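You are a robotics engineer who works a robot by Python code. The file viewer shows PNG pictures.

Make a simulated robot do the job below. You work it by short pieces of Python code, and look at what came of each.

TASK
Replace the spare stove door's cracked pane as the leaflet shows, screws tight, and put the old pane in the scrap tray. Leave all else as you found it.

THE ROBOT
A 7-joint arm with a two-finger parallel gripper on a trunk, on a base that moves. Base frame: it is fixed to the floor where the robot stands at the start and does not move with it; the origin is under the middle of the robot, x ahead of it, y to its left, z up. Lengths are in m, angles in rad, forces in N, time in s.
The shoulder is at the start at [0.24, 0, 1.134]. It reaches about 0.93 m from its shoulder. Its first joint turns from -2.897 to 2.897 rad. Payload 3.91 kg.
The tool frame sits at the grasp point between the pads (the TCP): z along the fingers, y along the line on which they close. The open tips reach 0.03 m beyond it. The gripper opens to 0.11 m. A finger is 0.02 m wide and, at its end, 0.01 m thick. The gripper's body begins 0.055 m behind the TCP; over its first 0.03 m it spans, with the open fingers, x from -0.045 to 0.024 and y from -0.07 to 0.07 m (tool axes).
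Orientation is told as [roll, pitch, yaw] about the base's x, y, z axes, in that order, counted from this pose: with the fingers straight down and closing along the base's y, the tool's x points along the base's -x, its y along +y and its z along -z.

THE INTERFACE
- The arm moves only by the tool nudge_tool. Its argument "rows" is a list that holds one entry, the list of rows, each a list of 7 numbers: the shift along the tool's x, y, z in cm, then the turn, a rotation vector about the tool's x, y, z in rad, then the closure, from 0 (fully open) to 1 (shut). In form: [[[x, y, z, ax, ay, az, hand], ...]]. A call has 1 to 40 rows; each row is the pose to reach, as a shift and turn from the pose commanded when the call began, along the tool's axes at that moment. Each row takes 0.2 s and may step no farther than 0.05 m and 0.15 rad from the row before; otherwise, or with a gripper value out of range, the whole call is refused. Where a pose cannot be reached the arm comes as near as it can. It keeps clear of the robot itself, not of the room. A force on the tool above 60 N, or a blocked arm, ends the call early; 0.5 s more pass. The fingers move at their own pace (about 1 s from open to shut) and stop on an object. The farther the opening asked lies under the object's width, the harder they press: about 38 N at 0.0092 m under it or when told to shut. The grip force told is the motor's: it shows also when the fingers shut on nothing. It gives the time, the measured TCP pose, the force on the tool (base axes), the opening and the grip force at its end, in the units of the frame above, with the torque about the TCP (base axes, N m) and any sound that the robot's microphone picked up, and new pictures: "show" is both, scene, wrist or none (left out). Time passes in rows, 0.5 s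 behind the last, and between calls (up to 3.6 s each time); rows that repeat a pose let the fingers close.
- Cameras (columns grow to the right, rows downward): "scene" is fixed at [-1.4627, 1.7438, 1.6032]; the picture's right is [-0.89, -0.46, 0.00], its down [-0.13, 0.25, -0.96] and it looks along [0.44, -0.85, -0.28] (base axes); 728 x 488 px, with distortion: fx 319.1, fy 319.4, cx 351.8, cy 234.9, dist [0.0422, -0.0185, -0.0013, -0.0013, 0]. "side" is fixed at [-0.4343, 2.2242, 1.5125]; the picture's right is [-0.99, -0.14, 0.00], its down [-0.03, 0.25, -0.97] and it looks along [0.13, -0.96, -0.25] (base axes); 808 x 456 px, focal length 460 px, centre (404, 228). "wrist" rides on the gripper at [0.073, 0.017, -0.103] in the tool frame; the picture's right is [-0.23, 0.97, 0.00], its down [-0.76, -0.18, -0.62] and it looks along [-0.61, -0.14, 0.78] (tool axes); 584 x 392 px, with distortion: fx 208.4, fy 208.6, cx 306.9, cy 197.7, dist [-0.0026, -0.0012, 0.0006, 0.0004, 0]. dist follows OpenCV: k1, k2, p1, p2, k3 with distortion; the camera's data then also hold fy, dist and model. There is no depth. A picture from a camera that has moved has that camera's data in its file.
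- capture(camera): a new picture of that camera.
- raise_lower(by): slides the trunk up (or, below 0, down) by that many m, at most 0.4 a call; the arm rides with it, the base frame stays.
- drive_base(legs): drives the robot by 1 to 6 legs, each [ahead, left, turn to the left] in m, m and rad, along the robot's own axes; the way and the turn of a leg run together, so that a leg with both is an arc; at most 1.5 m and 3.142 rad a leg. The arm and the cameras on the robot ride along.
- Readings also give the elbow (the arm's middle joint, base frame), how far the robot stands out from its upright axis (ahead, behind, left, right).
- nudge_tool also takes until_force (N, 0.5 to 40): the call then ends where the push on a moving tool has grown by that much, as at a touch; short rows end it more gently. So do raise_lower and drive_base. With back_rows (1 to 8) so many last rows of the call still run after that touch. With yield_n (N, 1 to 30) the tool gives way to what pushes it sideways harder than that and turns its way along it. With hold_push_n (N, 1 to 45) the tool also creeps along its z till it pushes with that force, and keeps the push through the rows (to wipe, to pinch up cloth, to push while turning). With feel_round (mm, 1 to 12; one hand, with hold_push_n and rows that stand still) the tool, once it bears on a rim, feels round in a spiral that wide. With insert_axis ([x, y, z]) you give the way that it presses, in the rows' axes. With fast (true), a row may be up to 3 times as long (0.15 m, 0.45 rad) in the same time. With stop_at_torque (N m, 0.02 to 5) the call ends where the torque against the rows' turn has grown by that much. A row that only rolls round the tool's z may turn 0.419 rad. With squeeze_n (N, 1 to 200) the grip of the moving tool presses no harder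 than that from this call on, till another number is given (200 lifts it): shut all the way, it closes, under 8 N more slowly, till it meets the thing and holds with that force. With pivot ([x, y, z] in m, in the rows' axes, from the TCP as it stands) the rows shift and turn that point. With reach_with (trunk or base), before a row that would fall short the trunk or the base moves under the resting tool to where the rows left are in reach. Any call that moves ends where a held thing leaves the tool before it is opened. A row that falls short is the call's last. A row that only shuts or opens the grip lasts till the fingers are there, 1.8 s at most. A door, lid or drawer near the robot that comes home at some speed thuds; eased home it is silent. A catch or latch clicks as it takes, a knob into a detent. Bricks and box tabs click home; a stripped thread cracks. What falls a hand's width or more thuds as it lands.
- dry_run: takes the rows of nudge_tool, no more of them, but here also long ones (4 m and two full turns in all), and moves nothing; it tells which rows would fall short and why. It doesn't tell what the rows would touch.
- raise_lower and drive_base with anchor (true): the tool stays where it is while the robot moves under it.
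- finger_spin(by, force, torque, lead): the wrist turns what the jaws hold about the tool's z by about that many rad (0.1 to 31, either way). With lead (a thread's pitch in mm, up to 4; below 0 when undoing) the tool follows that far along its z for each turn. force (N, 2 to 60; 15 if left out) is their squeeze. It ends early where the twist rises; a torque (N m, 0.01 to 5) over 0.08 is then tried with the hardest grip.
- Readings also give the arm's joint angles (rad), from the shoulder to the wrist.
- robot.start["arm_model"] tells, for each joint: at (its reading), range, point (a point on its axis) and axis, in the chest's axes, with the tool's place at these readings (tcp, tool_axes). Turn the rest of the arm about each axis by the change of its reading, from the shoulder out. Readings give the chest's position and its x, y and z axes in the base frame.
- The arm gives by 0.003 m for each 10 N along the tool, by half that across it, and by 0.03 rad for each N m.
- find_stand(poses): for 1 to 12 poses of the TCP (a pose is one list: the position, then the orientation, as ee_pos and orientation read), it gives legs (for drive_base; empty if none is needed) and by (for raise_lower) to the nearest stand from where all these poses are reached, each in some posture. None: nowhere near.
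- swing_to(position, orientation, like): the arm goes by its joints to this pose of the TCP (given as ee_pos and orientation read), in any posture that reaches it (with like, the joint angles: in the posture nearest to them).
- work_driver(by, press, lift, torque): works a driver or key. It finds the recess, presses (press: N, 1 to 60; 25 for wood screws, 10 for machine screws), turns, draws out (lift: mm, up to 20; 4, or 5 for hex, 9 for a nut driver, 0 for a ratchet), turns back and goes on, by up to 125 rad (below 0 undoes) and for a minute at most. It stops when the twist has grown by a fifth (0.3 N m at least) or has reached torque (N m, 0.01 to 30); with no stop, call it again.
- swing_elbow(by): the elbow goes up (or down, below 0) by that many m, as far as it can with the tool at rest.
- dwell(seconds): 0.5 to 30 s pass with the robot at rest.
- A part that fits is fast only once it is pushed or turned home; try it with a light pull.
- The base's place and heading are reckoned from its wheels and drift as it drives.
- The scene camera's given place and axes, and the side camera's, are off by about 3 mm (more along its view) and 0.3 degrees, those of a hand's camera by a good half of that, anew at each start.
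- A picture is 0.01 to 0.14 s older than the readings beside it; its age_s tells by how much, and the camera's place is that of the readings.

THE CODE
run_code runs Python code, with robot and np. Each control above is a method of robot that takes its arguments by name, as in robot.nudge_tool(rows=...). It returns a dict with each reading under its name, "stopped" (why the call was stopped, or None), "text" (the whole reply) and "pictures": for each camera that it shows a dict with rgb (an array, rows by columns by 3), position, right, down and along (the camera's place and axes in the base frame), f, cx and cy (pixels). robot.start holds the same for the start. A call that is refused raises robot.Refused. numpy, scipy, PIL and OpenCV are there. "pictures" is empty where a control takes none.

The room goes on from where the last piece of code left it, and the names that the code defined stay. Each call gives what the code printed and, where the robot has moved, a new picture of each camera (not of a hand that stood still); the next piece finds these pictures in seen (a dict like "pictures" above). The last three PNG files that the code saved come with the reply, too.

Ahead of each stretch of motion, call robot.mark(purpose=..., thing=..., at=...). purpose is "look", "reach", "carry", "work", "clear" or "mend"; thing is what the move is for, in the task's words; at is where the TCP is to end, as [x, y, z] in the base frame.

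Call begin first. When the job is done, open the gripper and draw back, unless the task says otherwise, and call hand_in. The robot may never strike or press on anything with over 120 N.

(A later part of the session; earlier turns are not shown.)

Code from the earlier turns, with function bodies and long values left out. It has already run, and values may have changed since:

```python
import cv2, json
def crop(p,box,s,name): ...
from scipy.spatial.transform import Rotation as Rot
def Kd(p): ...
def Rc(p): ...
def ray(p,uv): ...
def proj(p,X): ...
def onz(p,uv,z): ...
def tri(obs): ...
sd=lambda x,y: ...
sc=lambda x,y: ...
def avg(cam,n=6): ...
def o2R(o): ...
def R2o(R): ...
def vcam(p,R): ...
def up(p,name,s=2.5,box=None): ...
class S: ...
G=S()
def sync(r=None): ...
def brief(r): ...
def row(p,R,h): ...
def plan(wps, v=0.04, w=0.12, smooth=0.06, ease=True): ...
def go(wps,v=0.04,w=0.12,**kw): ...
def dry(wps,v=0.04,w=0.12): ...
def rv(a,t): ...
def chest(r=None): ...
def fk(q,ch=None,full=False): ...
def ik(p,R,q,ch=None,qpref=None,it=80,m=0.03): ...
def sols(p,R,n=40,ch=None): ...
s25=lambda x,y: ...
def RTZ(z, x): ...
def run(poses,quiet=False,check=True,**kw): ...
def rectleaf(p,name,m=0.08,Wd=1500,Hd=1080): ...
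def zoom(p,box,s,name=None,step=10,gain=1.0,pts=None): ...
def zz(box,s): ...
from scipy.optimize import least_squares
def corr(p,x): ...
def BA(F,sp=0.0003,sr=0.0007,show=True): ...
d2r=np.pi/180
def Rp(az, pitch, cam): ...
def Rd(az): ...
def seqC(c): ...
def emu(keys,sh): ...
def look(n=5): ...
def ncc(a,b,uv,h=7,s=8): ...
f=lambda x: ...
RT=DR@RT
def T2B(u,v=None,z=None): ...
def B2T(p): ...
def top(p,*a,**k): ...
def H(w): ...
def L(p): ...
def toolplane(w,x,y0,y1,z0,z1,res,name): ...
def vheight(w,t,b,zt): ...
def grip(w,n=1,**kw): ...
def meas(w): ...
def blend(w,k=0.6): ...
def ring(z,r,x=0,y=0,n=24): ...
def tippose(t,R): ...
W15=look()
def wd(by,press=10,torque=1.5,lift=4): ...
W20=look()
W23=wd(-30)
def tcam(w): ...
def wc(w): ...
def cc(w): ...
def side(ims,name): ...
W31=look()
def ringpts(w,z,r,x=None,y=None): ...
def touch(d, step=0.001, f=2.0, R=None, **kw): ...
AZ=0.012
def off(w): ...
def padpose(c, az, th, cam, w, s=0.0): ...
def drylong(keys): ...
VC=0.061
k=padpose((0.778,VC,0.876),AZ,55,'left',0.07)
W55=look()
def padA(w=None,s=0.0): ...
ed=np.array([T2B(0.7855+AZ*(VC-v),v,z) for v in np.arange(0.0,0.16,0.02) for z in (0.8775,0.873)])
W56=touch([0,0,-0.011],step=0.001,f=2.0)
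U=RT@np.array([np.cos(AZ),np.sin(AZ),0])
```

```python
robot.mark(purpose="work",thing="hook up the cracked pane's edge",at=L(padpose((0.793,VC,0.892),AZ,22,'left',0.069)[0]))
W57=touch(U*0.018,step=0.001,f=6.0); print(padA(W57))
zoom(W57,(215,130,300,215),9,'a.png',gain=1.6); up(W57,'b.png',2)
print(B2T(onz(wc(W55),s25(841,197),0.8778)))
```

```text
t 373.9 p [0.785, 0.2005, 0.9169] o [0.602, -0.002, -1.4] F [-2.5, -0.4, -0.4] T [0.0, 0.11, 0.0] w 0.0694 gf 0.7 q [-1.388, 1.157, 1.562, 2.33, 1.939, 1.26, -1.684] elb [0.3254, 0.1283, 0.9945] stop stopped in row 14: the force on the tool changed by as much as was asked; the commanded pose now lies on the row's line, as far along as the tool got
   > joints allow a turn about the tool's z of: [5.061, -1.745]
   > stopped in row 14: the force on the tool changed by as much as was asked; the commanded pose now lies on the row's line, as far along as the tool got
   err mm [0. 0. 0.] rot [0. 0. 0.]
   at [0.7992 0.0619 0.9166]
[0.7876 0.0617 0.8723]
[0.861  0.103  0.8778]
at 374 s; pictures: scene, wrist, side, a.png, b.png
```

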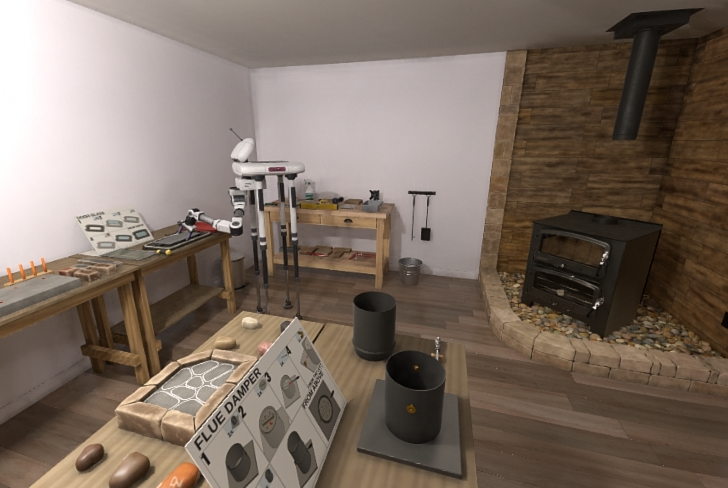

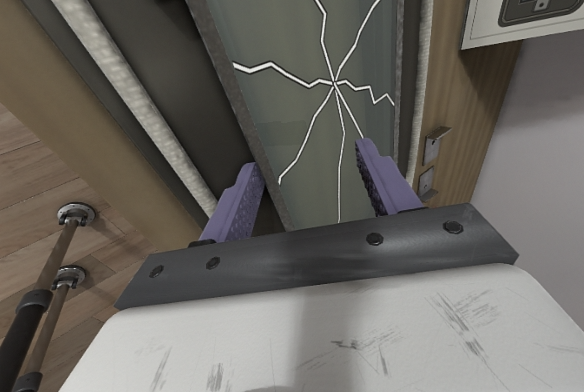

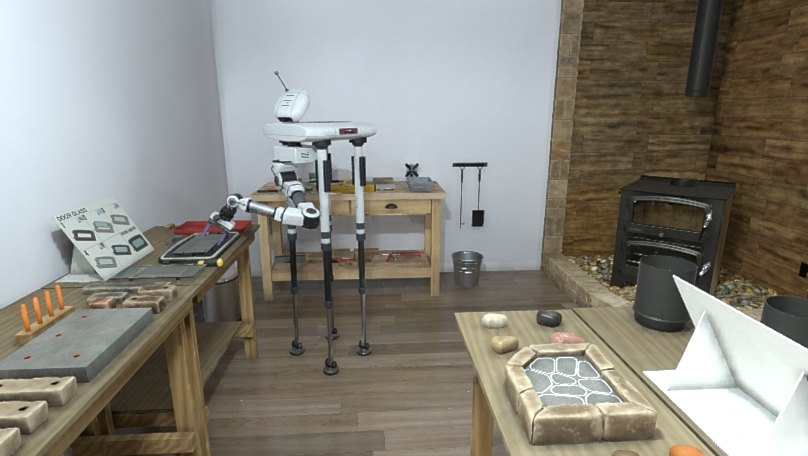

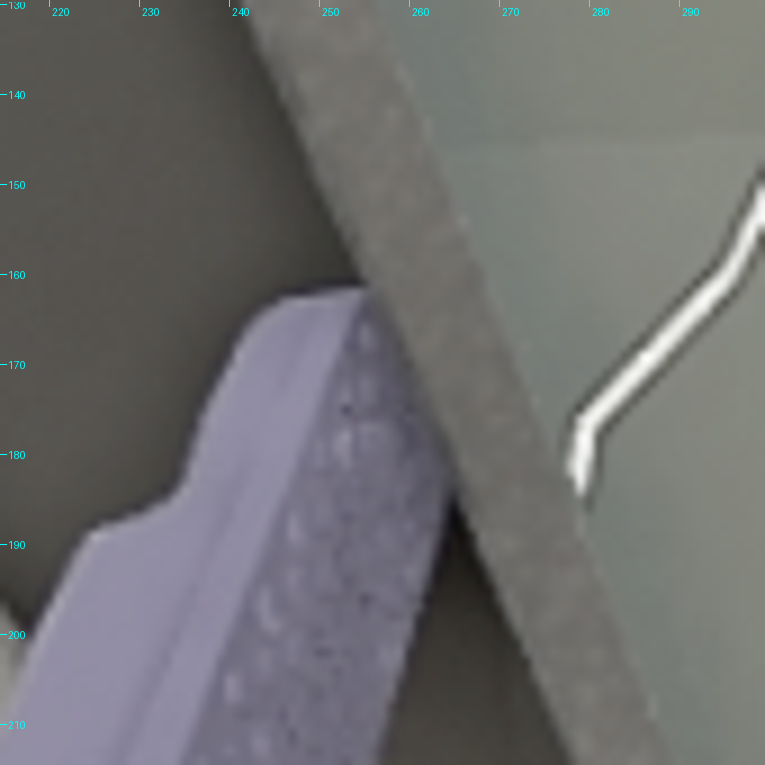

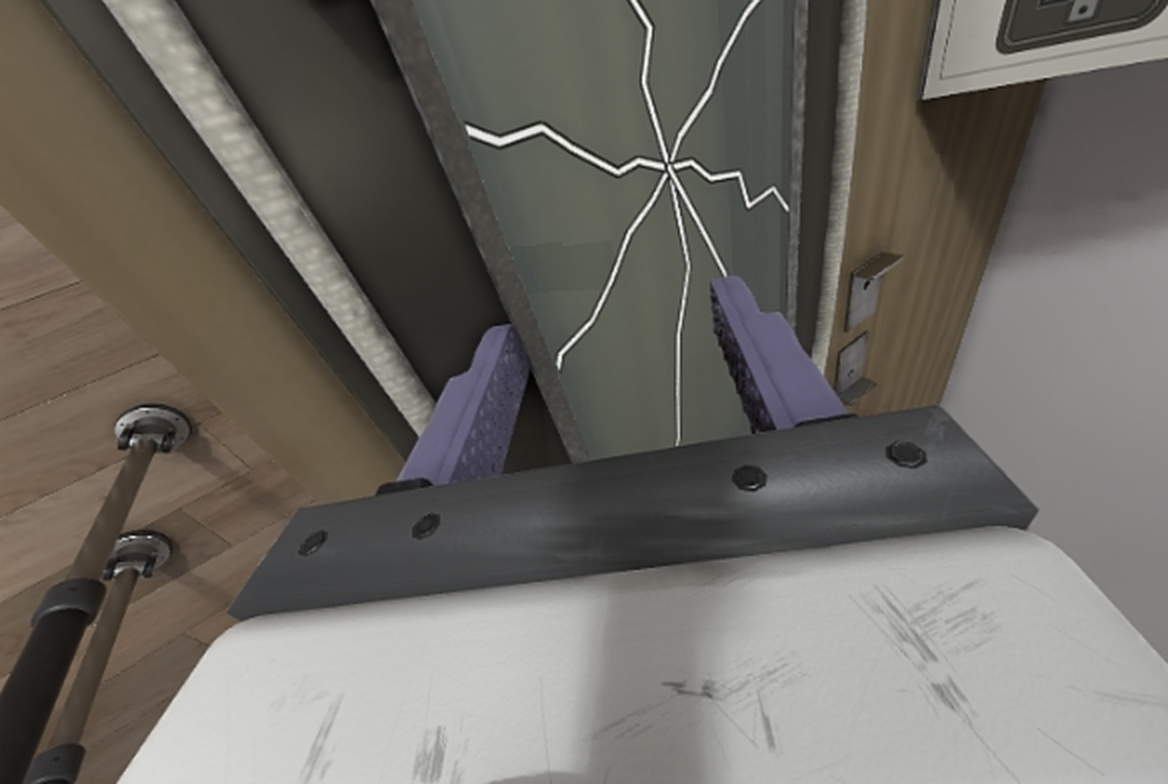

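```python
cp=np.array([s25(*q) for q in [(841,197),(646,167),(694,150),(783,205),(806,192),(869,194),(892,212),(926,208),(936,248),(965,227),(714,430),(753,384),(865,318),(795,278),(821,31)]],'f4')
CP=np.array([onz(wc(W55),q,0.8778) for q in cp])
gray=lambda w:cv2.cvtColor(w['rgb'],cv2.COLOR_RGB2GRAY)
PIV=T2B(0.7865,VC,0.873)
def panefit(w,x0,ref=None,use=None,show=None):
    # x: shift of the near lower edge (table axes) and rotation vector (table axes)
    f=lambda x:(CP-PIV)@Rot.from_rotvec(RT@x[3:]).as_matrix().T+PIV+RT@x[:3]
    x=np.array(x0,float); c=wc(w)
    for it in range(3):
        pr=proj(c,f(x)).astype('f4'); Hm,_=cv2.findHomography(cp,pr); g0=cv2.warpPerspective(gray(W55),Hm,(584,392))
        q,stt,er=cv2.calcOpticalFlowPyrLK(g0,gray(w),pr.reshape(-1,1,2),None,winSize=(15,15),maxLevel=1 if it else 2); q=q.reshape(-1,2)
        ok=(stt.ravel()>0)&(pr[:,1]>6)&(er.ravel()<40)
        s=least_squares(lambda x:(proj(c,f(x))-q)[ok].ravel(),x,loss='cauchy',f_scale=0.5); x=s.x
    p,R=meas(w); e=R.T@(PIV+RT@x[:3]-p)
    print('pane shift mm',(x[:3]*1000).round(1),'rot deg',np.degrees(x[3:]).round(2),'res',np.median(np.abs(s.fun)).round(2),ok.sum(),'edge in tool',(e*1000).round(1),'half width',w['r']['grip_width']*500)
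    if show: zoom(w,(180,0,440,240),5,show,pts=proj(c,f(x)))
    return x
panefit(W56,np.zeros(6)); xp=panefit(W57,np.zeros(6),show='a.png')
for w,uv in ((W55,s25(1146,120)),(W57,(924/2-.5,100/2-.5))): print(B2T(onz(wc(w),uv,0.857)))
```

```text
pane shift mm [-0.4  0.4 -1.2] rot deg [-0.02 -0.01 -0.09] res 0.03 15 edge in tool [ -0.9 -27.7  33.9] half width 34.4
pane shift mm [ 0.2 -0.6  0.2] rot deg [-0.04  0.   -0.11] res 0.02 15 edge in tool [ -1.3 -34.9  28.8] half width 34.7
[1.0812 0.0789 0.857 ]
[1.08   0.0775 0.857 ]
at 374 s; pictures: a.png
```

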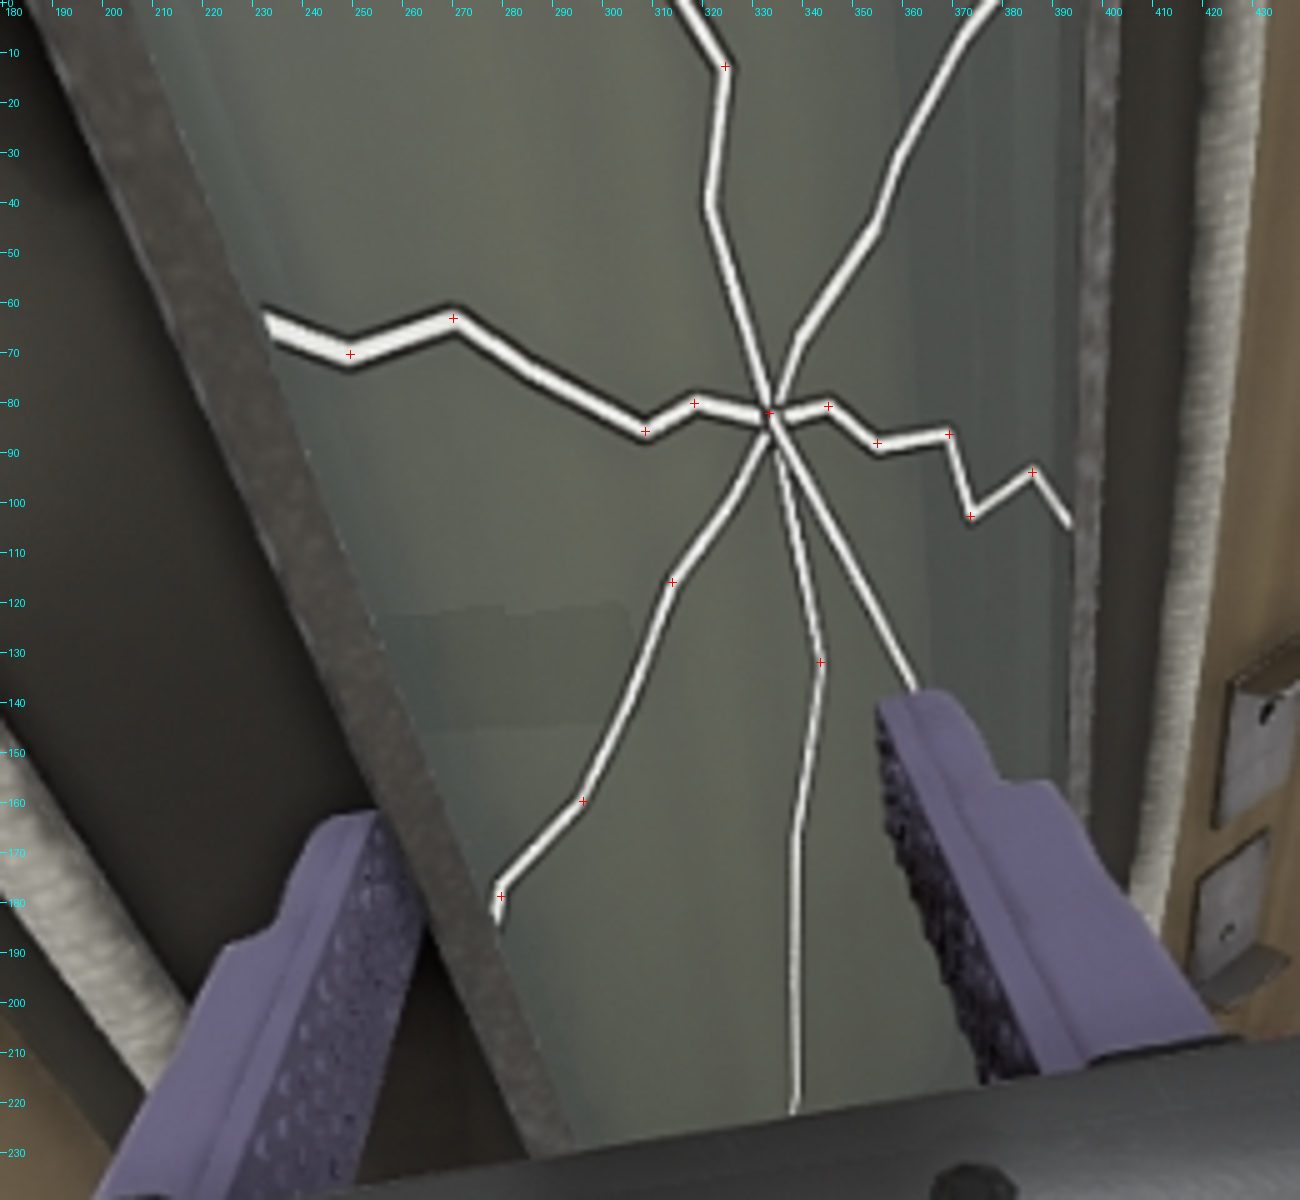

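```python
def rel(du=0,dz=0,dth=0,s=0.0,Udir=None,base=None,w=None):
    # move the pad's contact point by du, dz and pitch the hand down by dth degrees about it
    Udir=U if Udir is None else Udir; p,R=base or (G.p,G.R); sg=-1 if R[2,1]>0 else 1
    ct=np.array([0,sg*(w or G.r['grip_width'])/2,0.03-s]); c=p+R@ct
    R2=Rot.from_rotvec(np.cross([0,0,1],Udir)*dth*d2r).as_matrix()@R
    return (c+Udir*du+[0,0,dz]-R2@ct,R2,G.h)
run([rel(0.001,0.0003),rel(0.0017,0.0012),rel(0.002,0.0025),rel(0.0022,0.004),rel(0.0024,0.0055)],until_force=16)
W58=look(); xp=panefit(W58,[0.001,0,0.004,0,0.03,0]); print(padA(W58))
zoom(W58,(215,130,300,215),9,'a.png',gain=1.6)
```

```text
t 375.4 p [0.786, 0.2014, 0.9217] o [0.6, 0.001, -1.397] F [-6.0, -1.0, -3.2] T [-0.07, 0.3, 0.08] w 0.0699 gf 4.0 q [-1.379, 1.164, 1.546, 2.334, 1.932, 1.269, -1.695] elb [0.3267, 0.1293, 0.9959] stop None
   > joints allow a turn about the tool's z of: [5.061, -1.745]
   err mm [-2.1  0.7  0.7] rot [-0.001  0.013  0.002]
pane shift mm [ 0.3 -0.   4.9] rot deg [-0.07  2.11 -0.05] res 0.02 14 edge in tool [ -1.3 -35.3  28.8] half width 34.95
[0.7878 0.0623 0.8771]
at 375 s; pictures: scene, wrist, side, a.png
```

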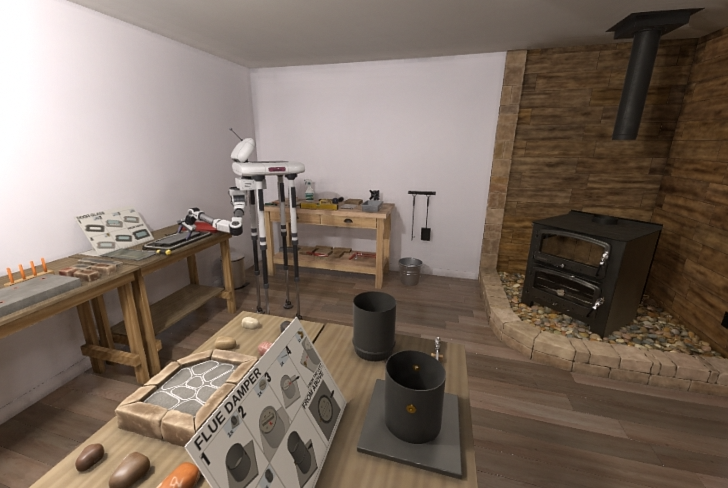

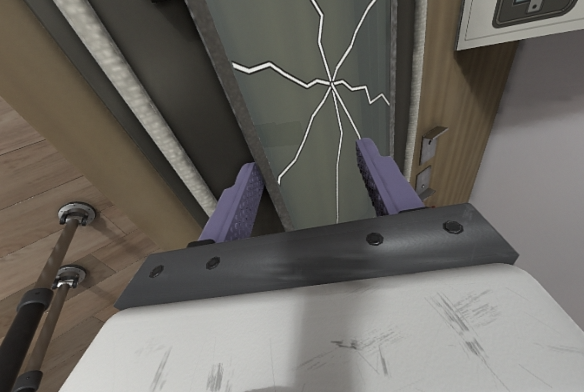

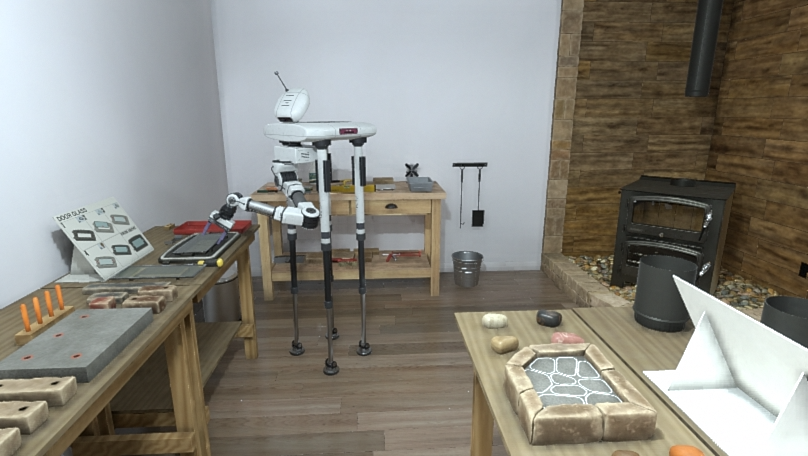

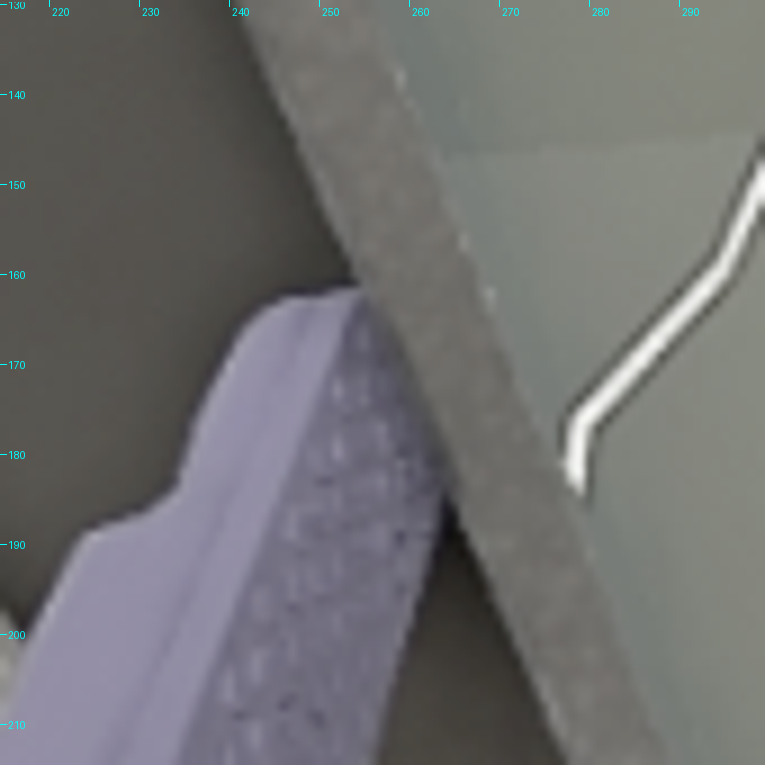

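```python
n=14; ts=(1-np.cos(np.linspace(0,np.pi,n+1)[1:]))/2*0.5+0.5*np.linspace(0,1,n+1)[1:]
run([rel(0.0018*t,0.011*t,-33*t,s=0.0012) for t in ts],until_force=10)
W59=look(); xp=panefit(W59,[0.001,0,0.016,0,0.115,0],show='b.png'); print(padA(W59))
zoom(W59,(215,130,300,215),9,'a.png',gain=1.6)
```

```text
t 378.6 p [0.7641, 0.1973, 0.9313] o [1.187, -0.001, -1.396] F [-1.4, -0.2, -3.2] T [-0.02, 0.09, -0.02] w 0.0695 gf 1.4 q [-1.871, 0.885, 1.801, 2.4, 1.829, 0.789, -1.189] elb [0.2821, -0.0157, 0.9037] stop None
   > joints allow a turn about the tool's z of: [5.585, -1.92]
   err mm [-0.4  0.8 -0.2] rot [-0.002  0.002  0.003]
pane shift mm [ 0.8 -0.2 17.4] rot deg [0.21 7.16 0.21] res 0.05 14 edge in tool [ -1.  -34.6  24.5] half width 34.75
[0.7923 0.0619 0.8882]
at 379 s; pictures: scene, wrist, side, b.png, a.png
```

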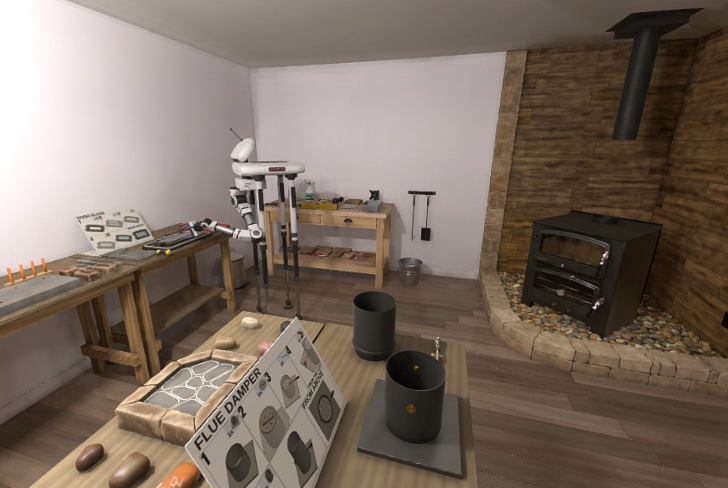

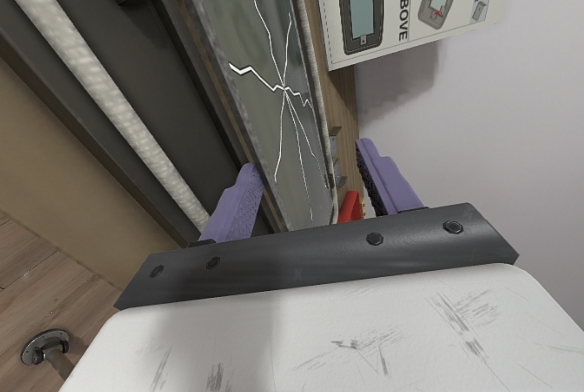

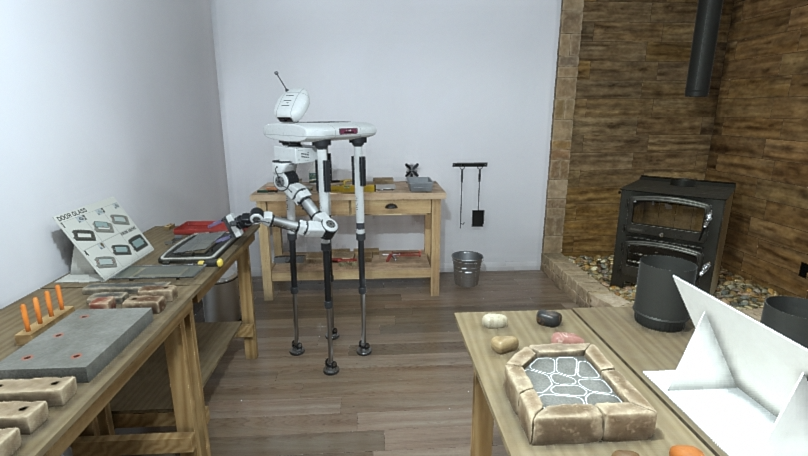

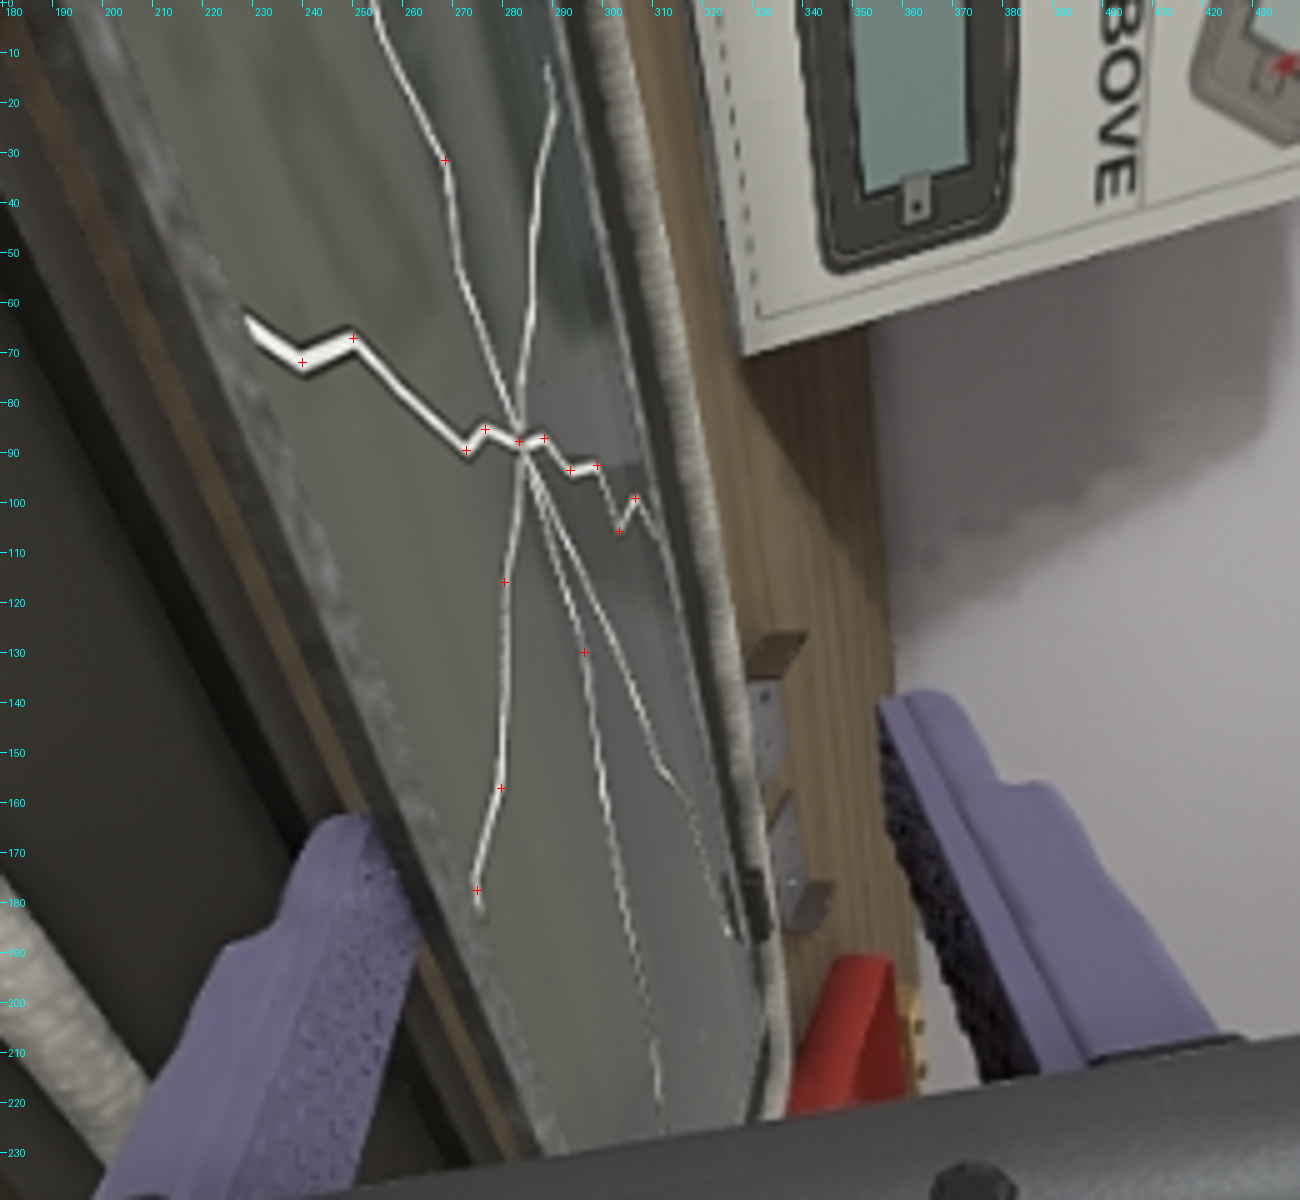

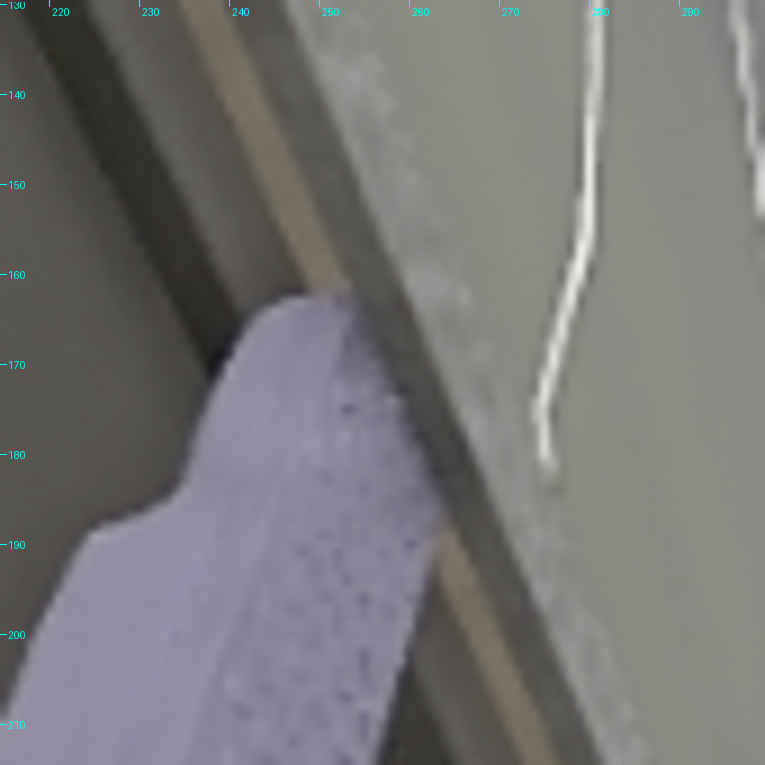

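```python
run([rel(0.021*t,-0.003*t) for t in np.linspace(0,1,7)[1:]],until_force=14)
W60=look(); xp=panefit(W60,[0.0015,0,0.023,0,0.165,0]); print(padA(W60))
zoom(W60,(200,120,320,250),8,'a.png',gain=1.6)
```

```text
t 380.3 p [0.7838, 0.1997, 0.9307] o [1.185, -0.001, -1.398] F [-3.4, -0.4, -2.4] T [0.0, 0.07, -0.07] w 0.0696 gf 2.2 q [-1.796, 0.86, 1.78, 2.375, 1.895, 0.794, -1.241] elb [0.2943, 0.0017, 0.8974] stop None
   > joints allow a turn about the tool's z of: [5.585, -2.443]
   err mm [-1.4 -0.5  2.2] rot [-0.002  0.004  0.001]
pane shift mm [ 1.2 -1.  23.7] rot deg [0.23 9.39 0.07] res 0.05 14 edge in tool [ -1.3 -34.7   3.8] half width 34.8
[0.812  0.0616 0.8867]
at 380 s; pictures: scene, wrist, side, a.png
```

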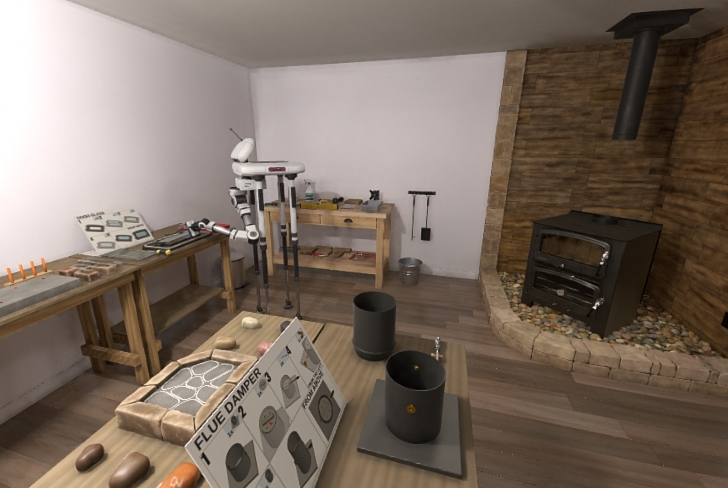

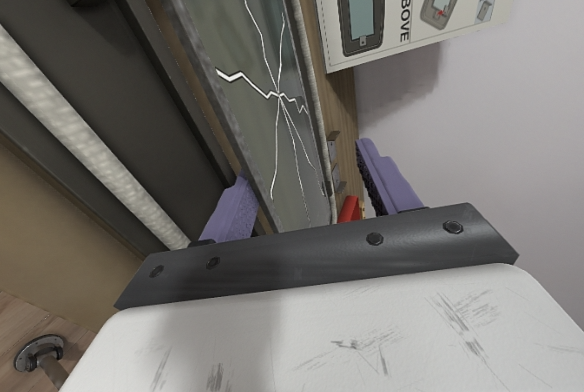

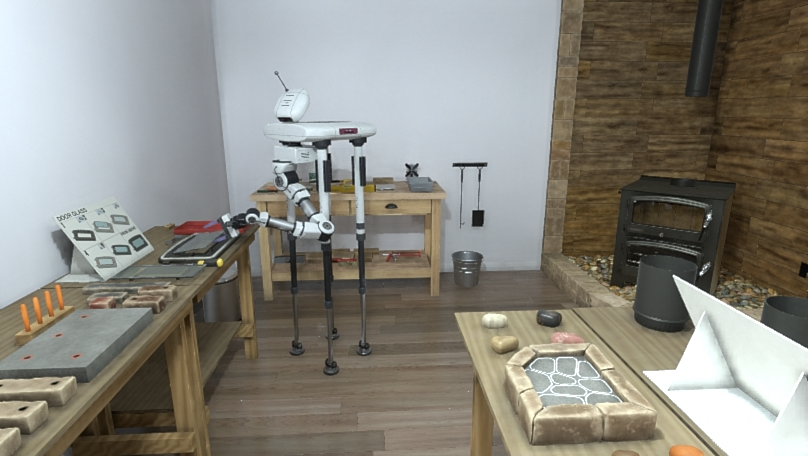

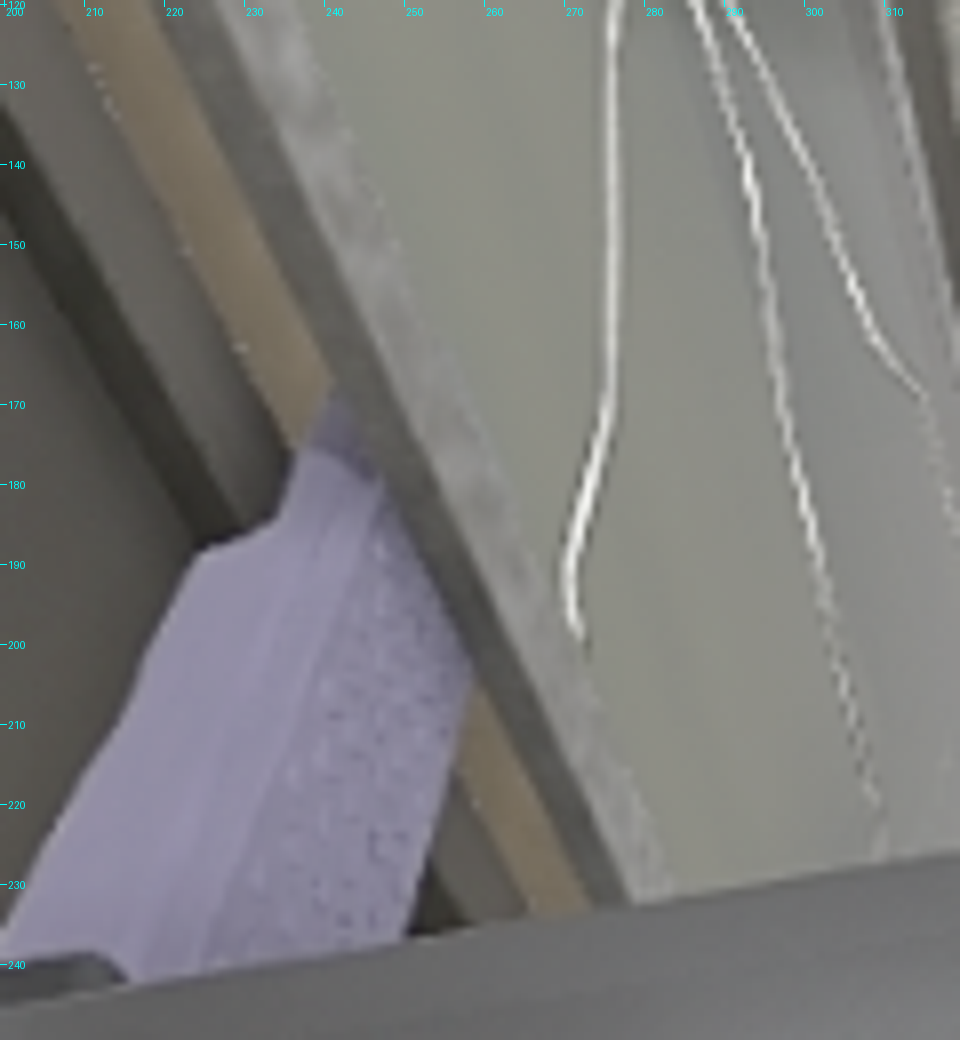

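```python
grip(0.0,1,squeeze_n=200)
W61=look(); up(W61,'a.png',2)
assert 0.002<G.r['grip_width']<0.008
robot.mark(purpose="carry",thing="cracked pane to the scrap tray",at=L(T2B(0.924,-0.26,0.92)))
run(plan([(G.p+[0,0,0.025]-U*0.003,None,1)],v=0.005),until_force=10)
W62=look(); up(W62,'b.png',2); crop(avg('side',3),(135,190,285,290),8,'c.png')
```

```text
t 382.1 p [0.7858, 0.2004, 0.93] o [1.178, 0.0, -1.401] F [-1.1, -0.5, -0.1] T [-0.27, 0.16, 0.04] w 0.005 gf 38.6 q [-1.785, 0.862, 1.772, 2.374, 1.899, 0.801, -1.25] elb [0.296, 0.0059, 0.8997] stop None
   > mean force: [-1.87, -0.5, -1.14]
   > joints allow a turn about the tool's z of: [5.585, -2.443]
   err mm [0.6 0.2 1.5] rot [-0.002  0.011 -0.002]
t 383.9 p [0.7827, 0.2002, 0.9549] o [1.184, 0.002, -1.399] F [0.3, 0.2, -5.5] T [-0.03, 0.44, 0.01] w 0.005 gf 38.2 q [-1.761, 0.881, 1.702, 2.405, 1.876, 0.829, -1.297] elb [0.2956, 0.0128, 0.9055] stop None
   > joints allow a turn about the tool's z of: [5.585, -1.92]
   err mm [0.4 0.6 1.4] rot [ 0.001  0.005 -0.   ]
at 384 s; pictures: scene, wrist, side, a.png, b.png, c.png
```

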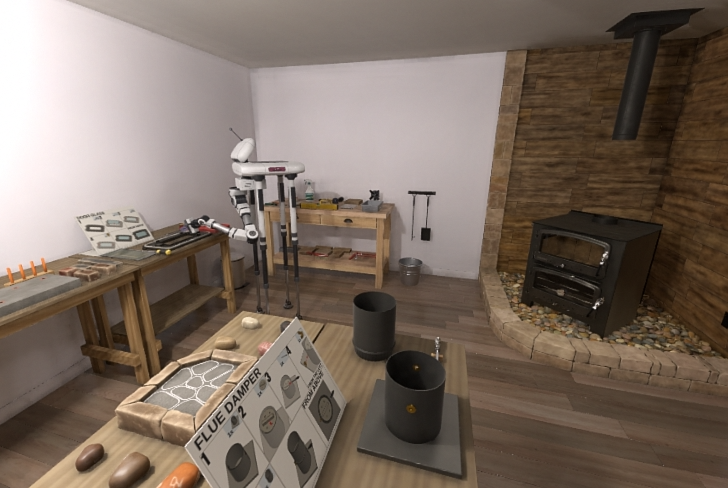

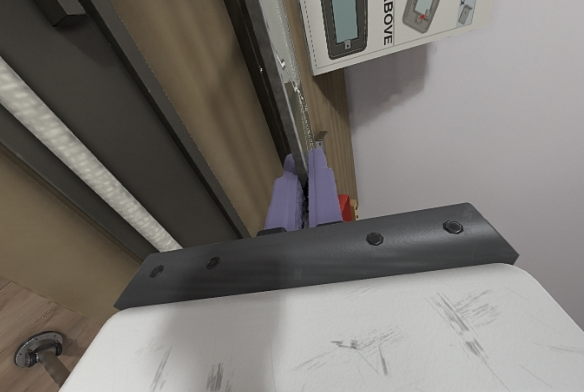

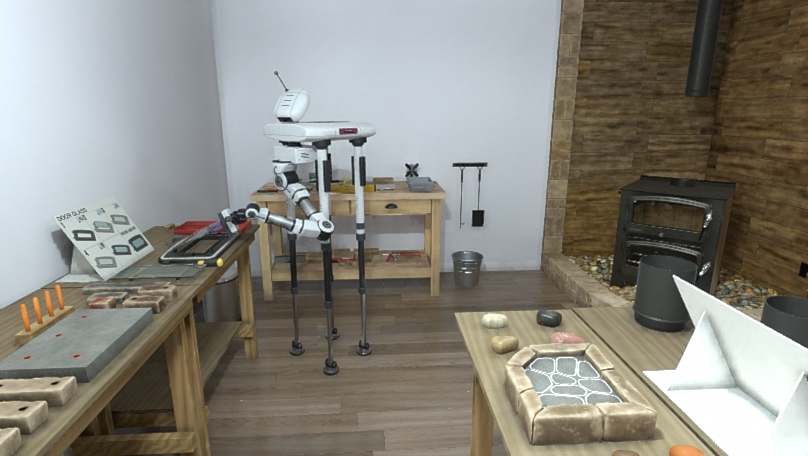

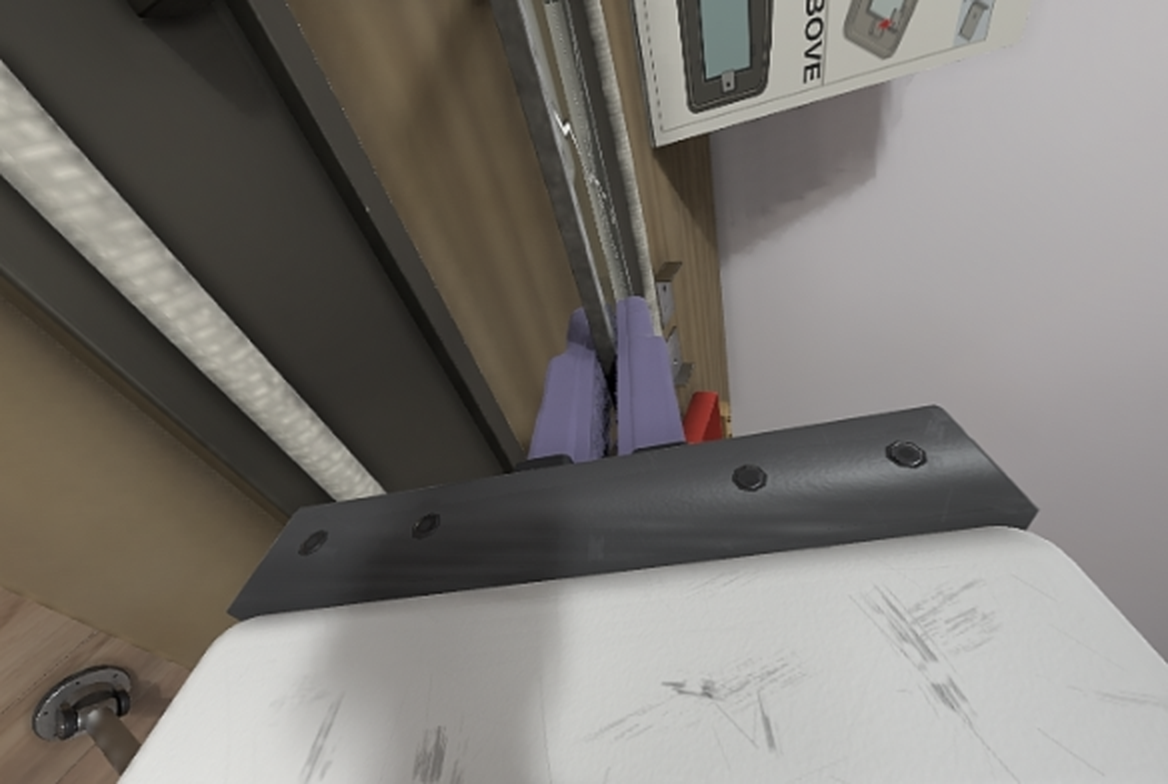

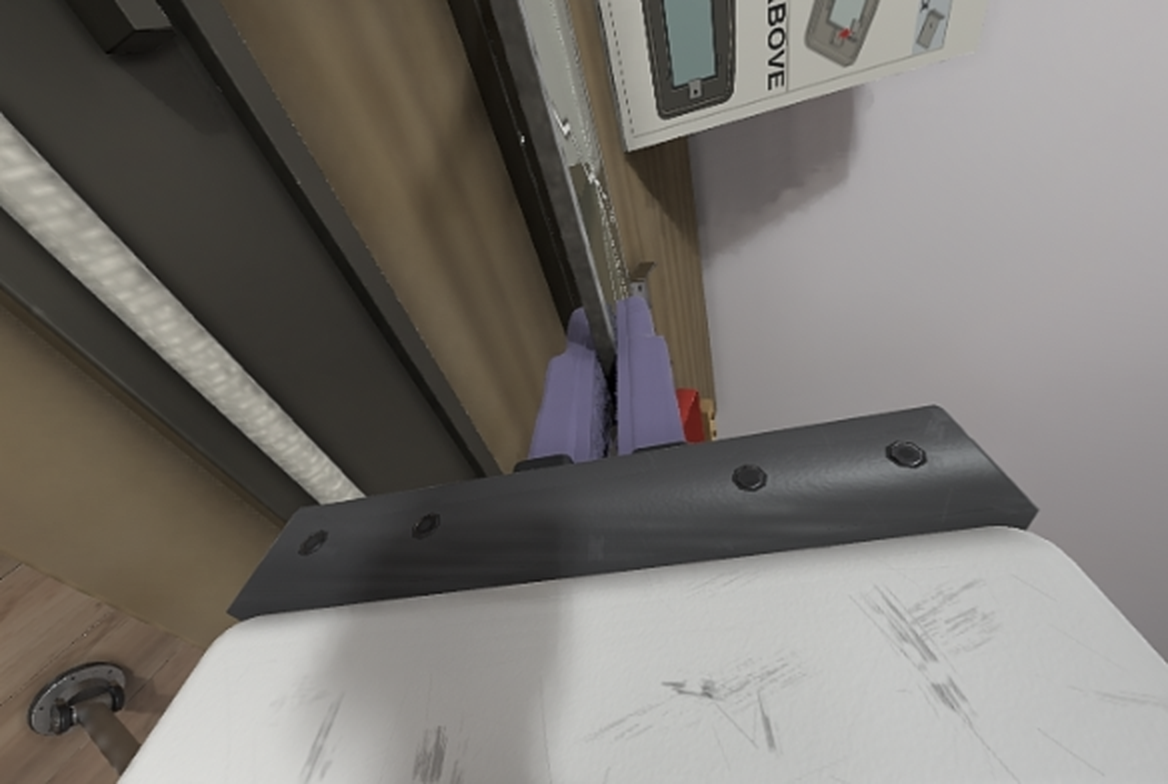

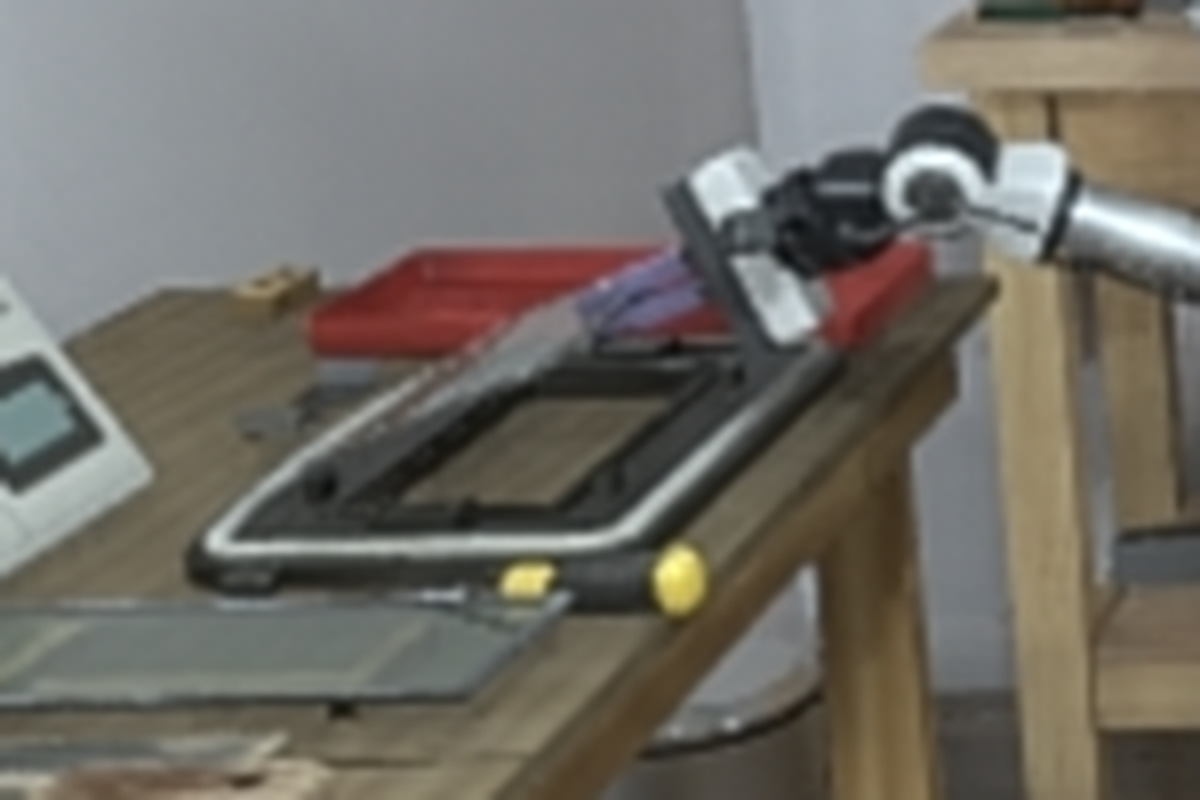

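```python
tc=tcam(W62); o,v=ray(tc,(565/2-.5,133/2-.5)); xw=-0.0013+(B2T(CP[1])[1]-VC); X=o+v*(xw-o[0])/v[0]; print(X,B2T(CP[1])-B2T(PIV))
AZT=-np.pi/2+0.008
Rtr=Rp(AZT,28*d2r,'left'); FAR=np.array([-0.001,-0.0025,0.151])
ptr=T2B(0.924,-0.384,0.852)-Rtr@FAR; print(B2T(ptr))
wps=[(G.p+[0,0,0.035],Rp(AZ,24*d2r,'left'),1),(T2B(0.865,-0.09,1.005),Rp(-0.8,28*d2r,'left'),1),(ptr+[0,0,0.07],Rtr,1),(ptr+[0,0,0.036],Rtr,1)]
go(wps,v=0.03,w=0.1)
W63=look(); up(W63,'a.png'); crop(avg('side',3),(135,190,285,290),8,'c.png')
```

```text
[0.063  0.004  0.0051] [0.0163 0.0643 0.0048]
[ 0.9239 -0.2518  0.9251]
t 388.3 p [0.9607, -0.0878, 0.9618] o [1.082, 0.005, -2.965] F [0.5, -0.4, -6.1] T [0.33, 0.04, 0.01] w 0.005 gf 38.2 q [-0.536, 1.044, 1.417, 1.95, 1.105, 1.292, -0.536] elb [0.5899, 0.1768, 0.9616] stop None
   > joints allow a turn about the tool's z of: [3.665, -3.665]
   err mm [1.4 1.5 0.7] rot [ 0.001 -0.005  0.007]
at 388 s; pictures: scene, wrist, side, a.png, c.png
```

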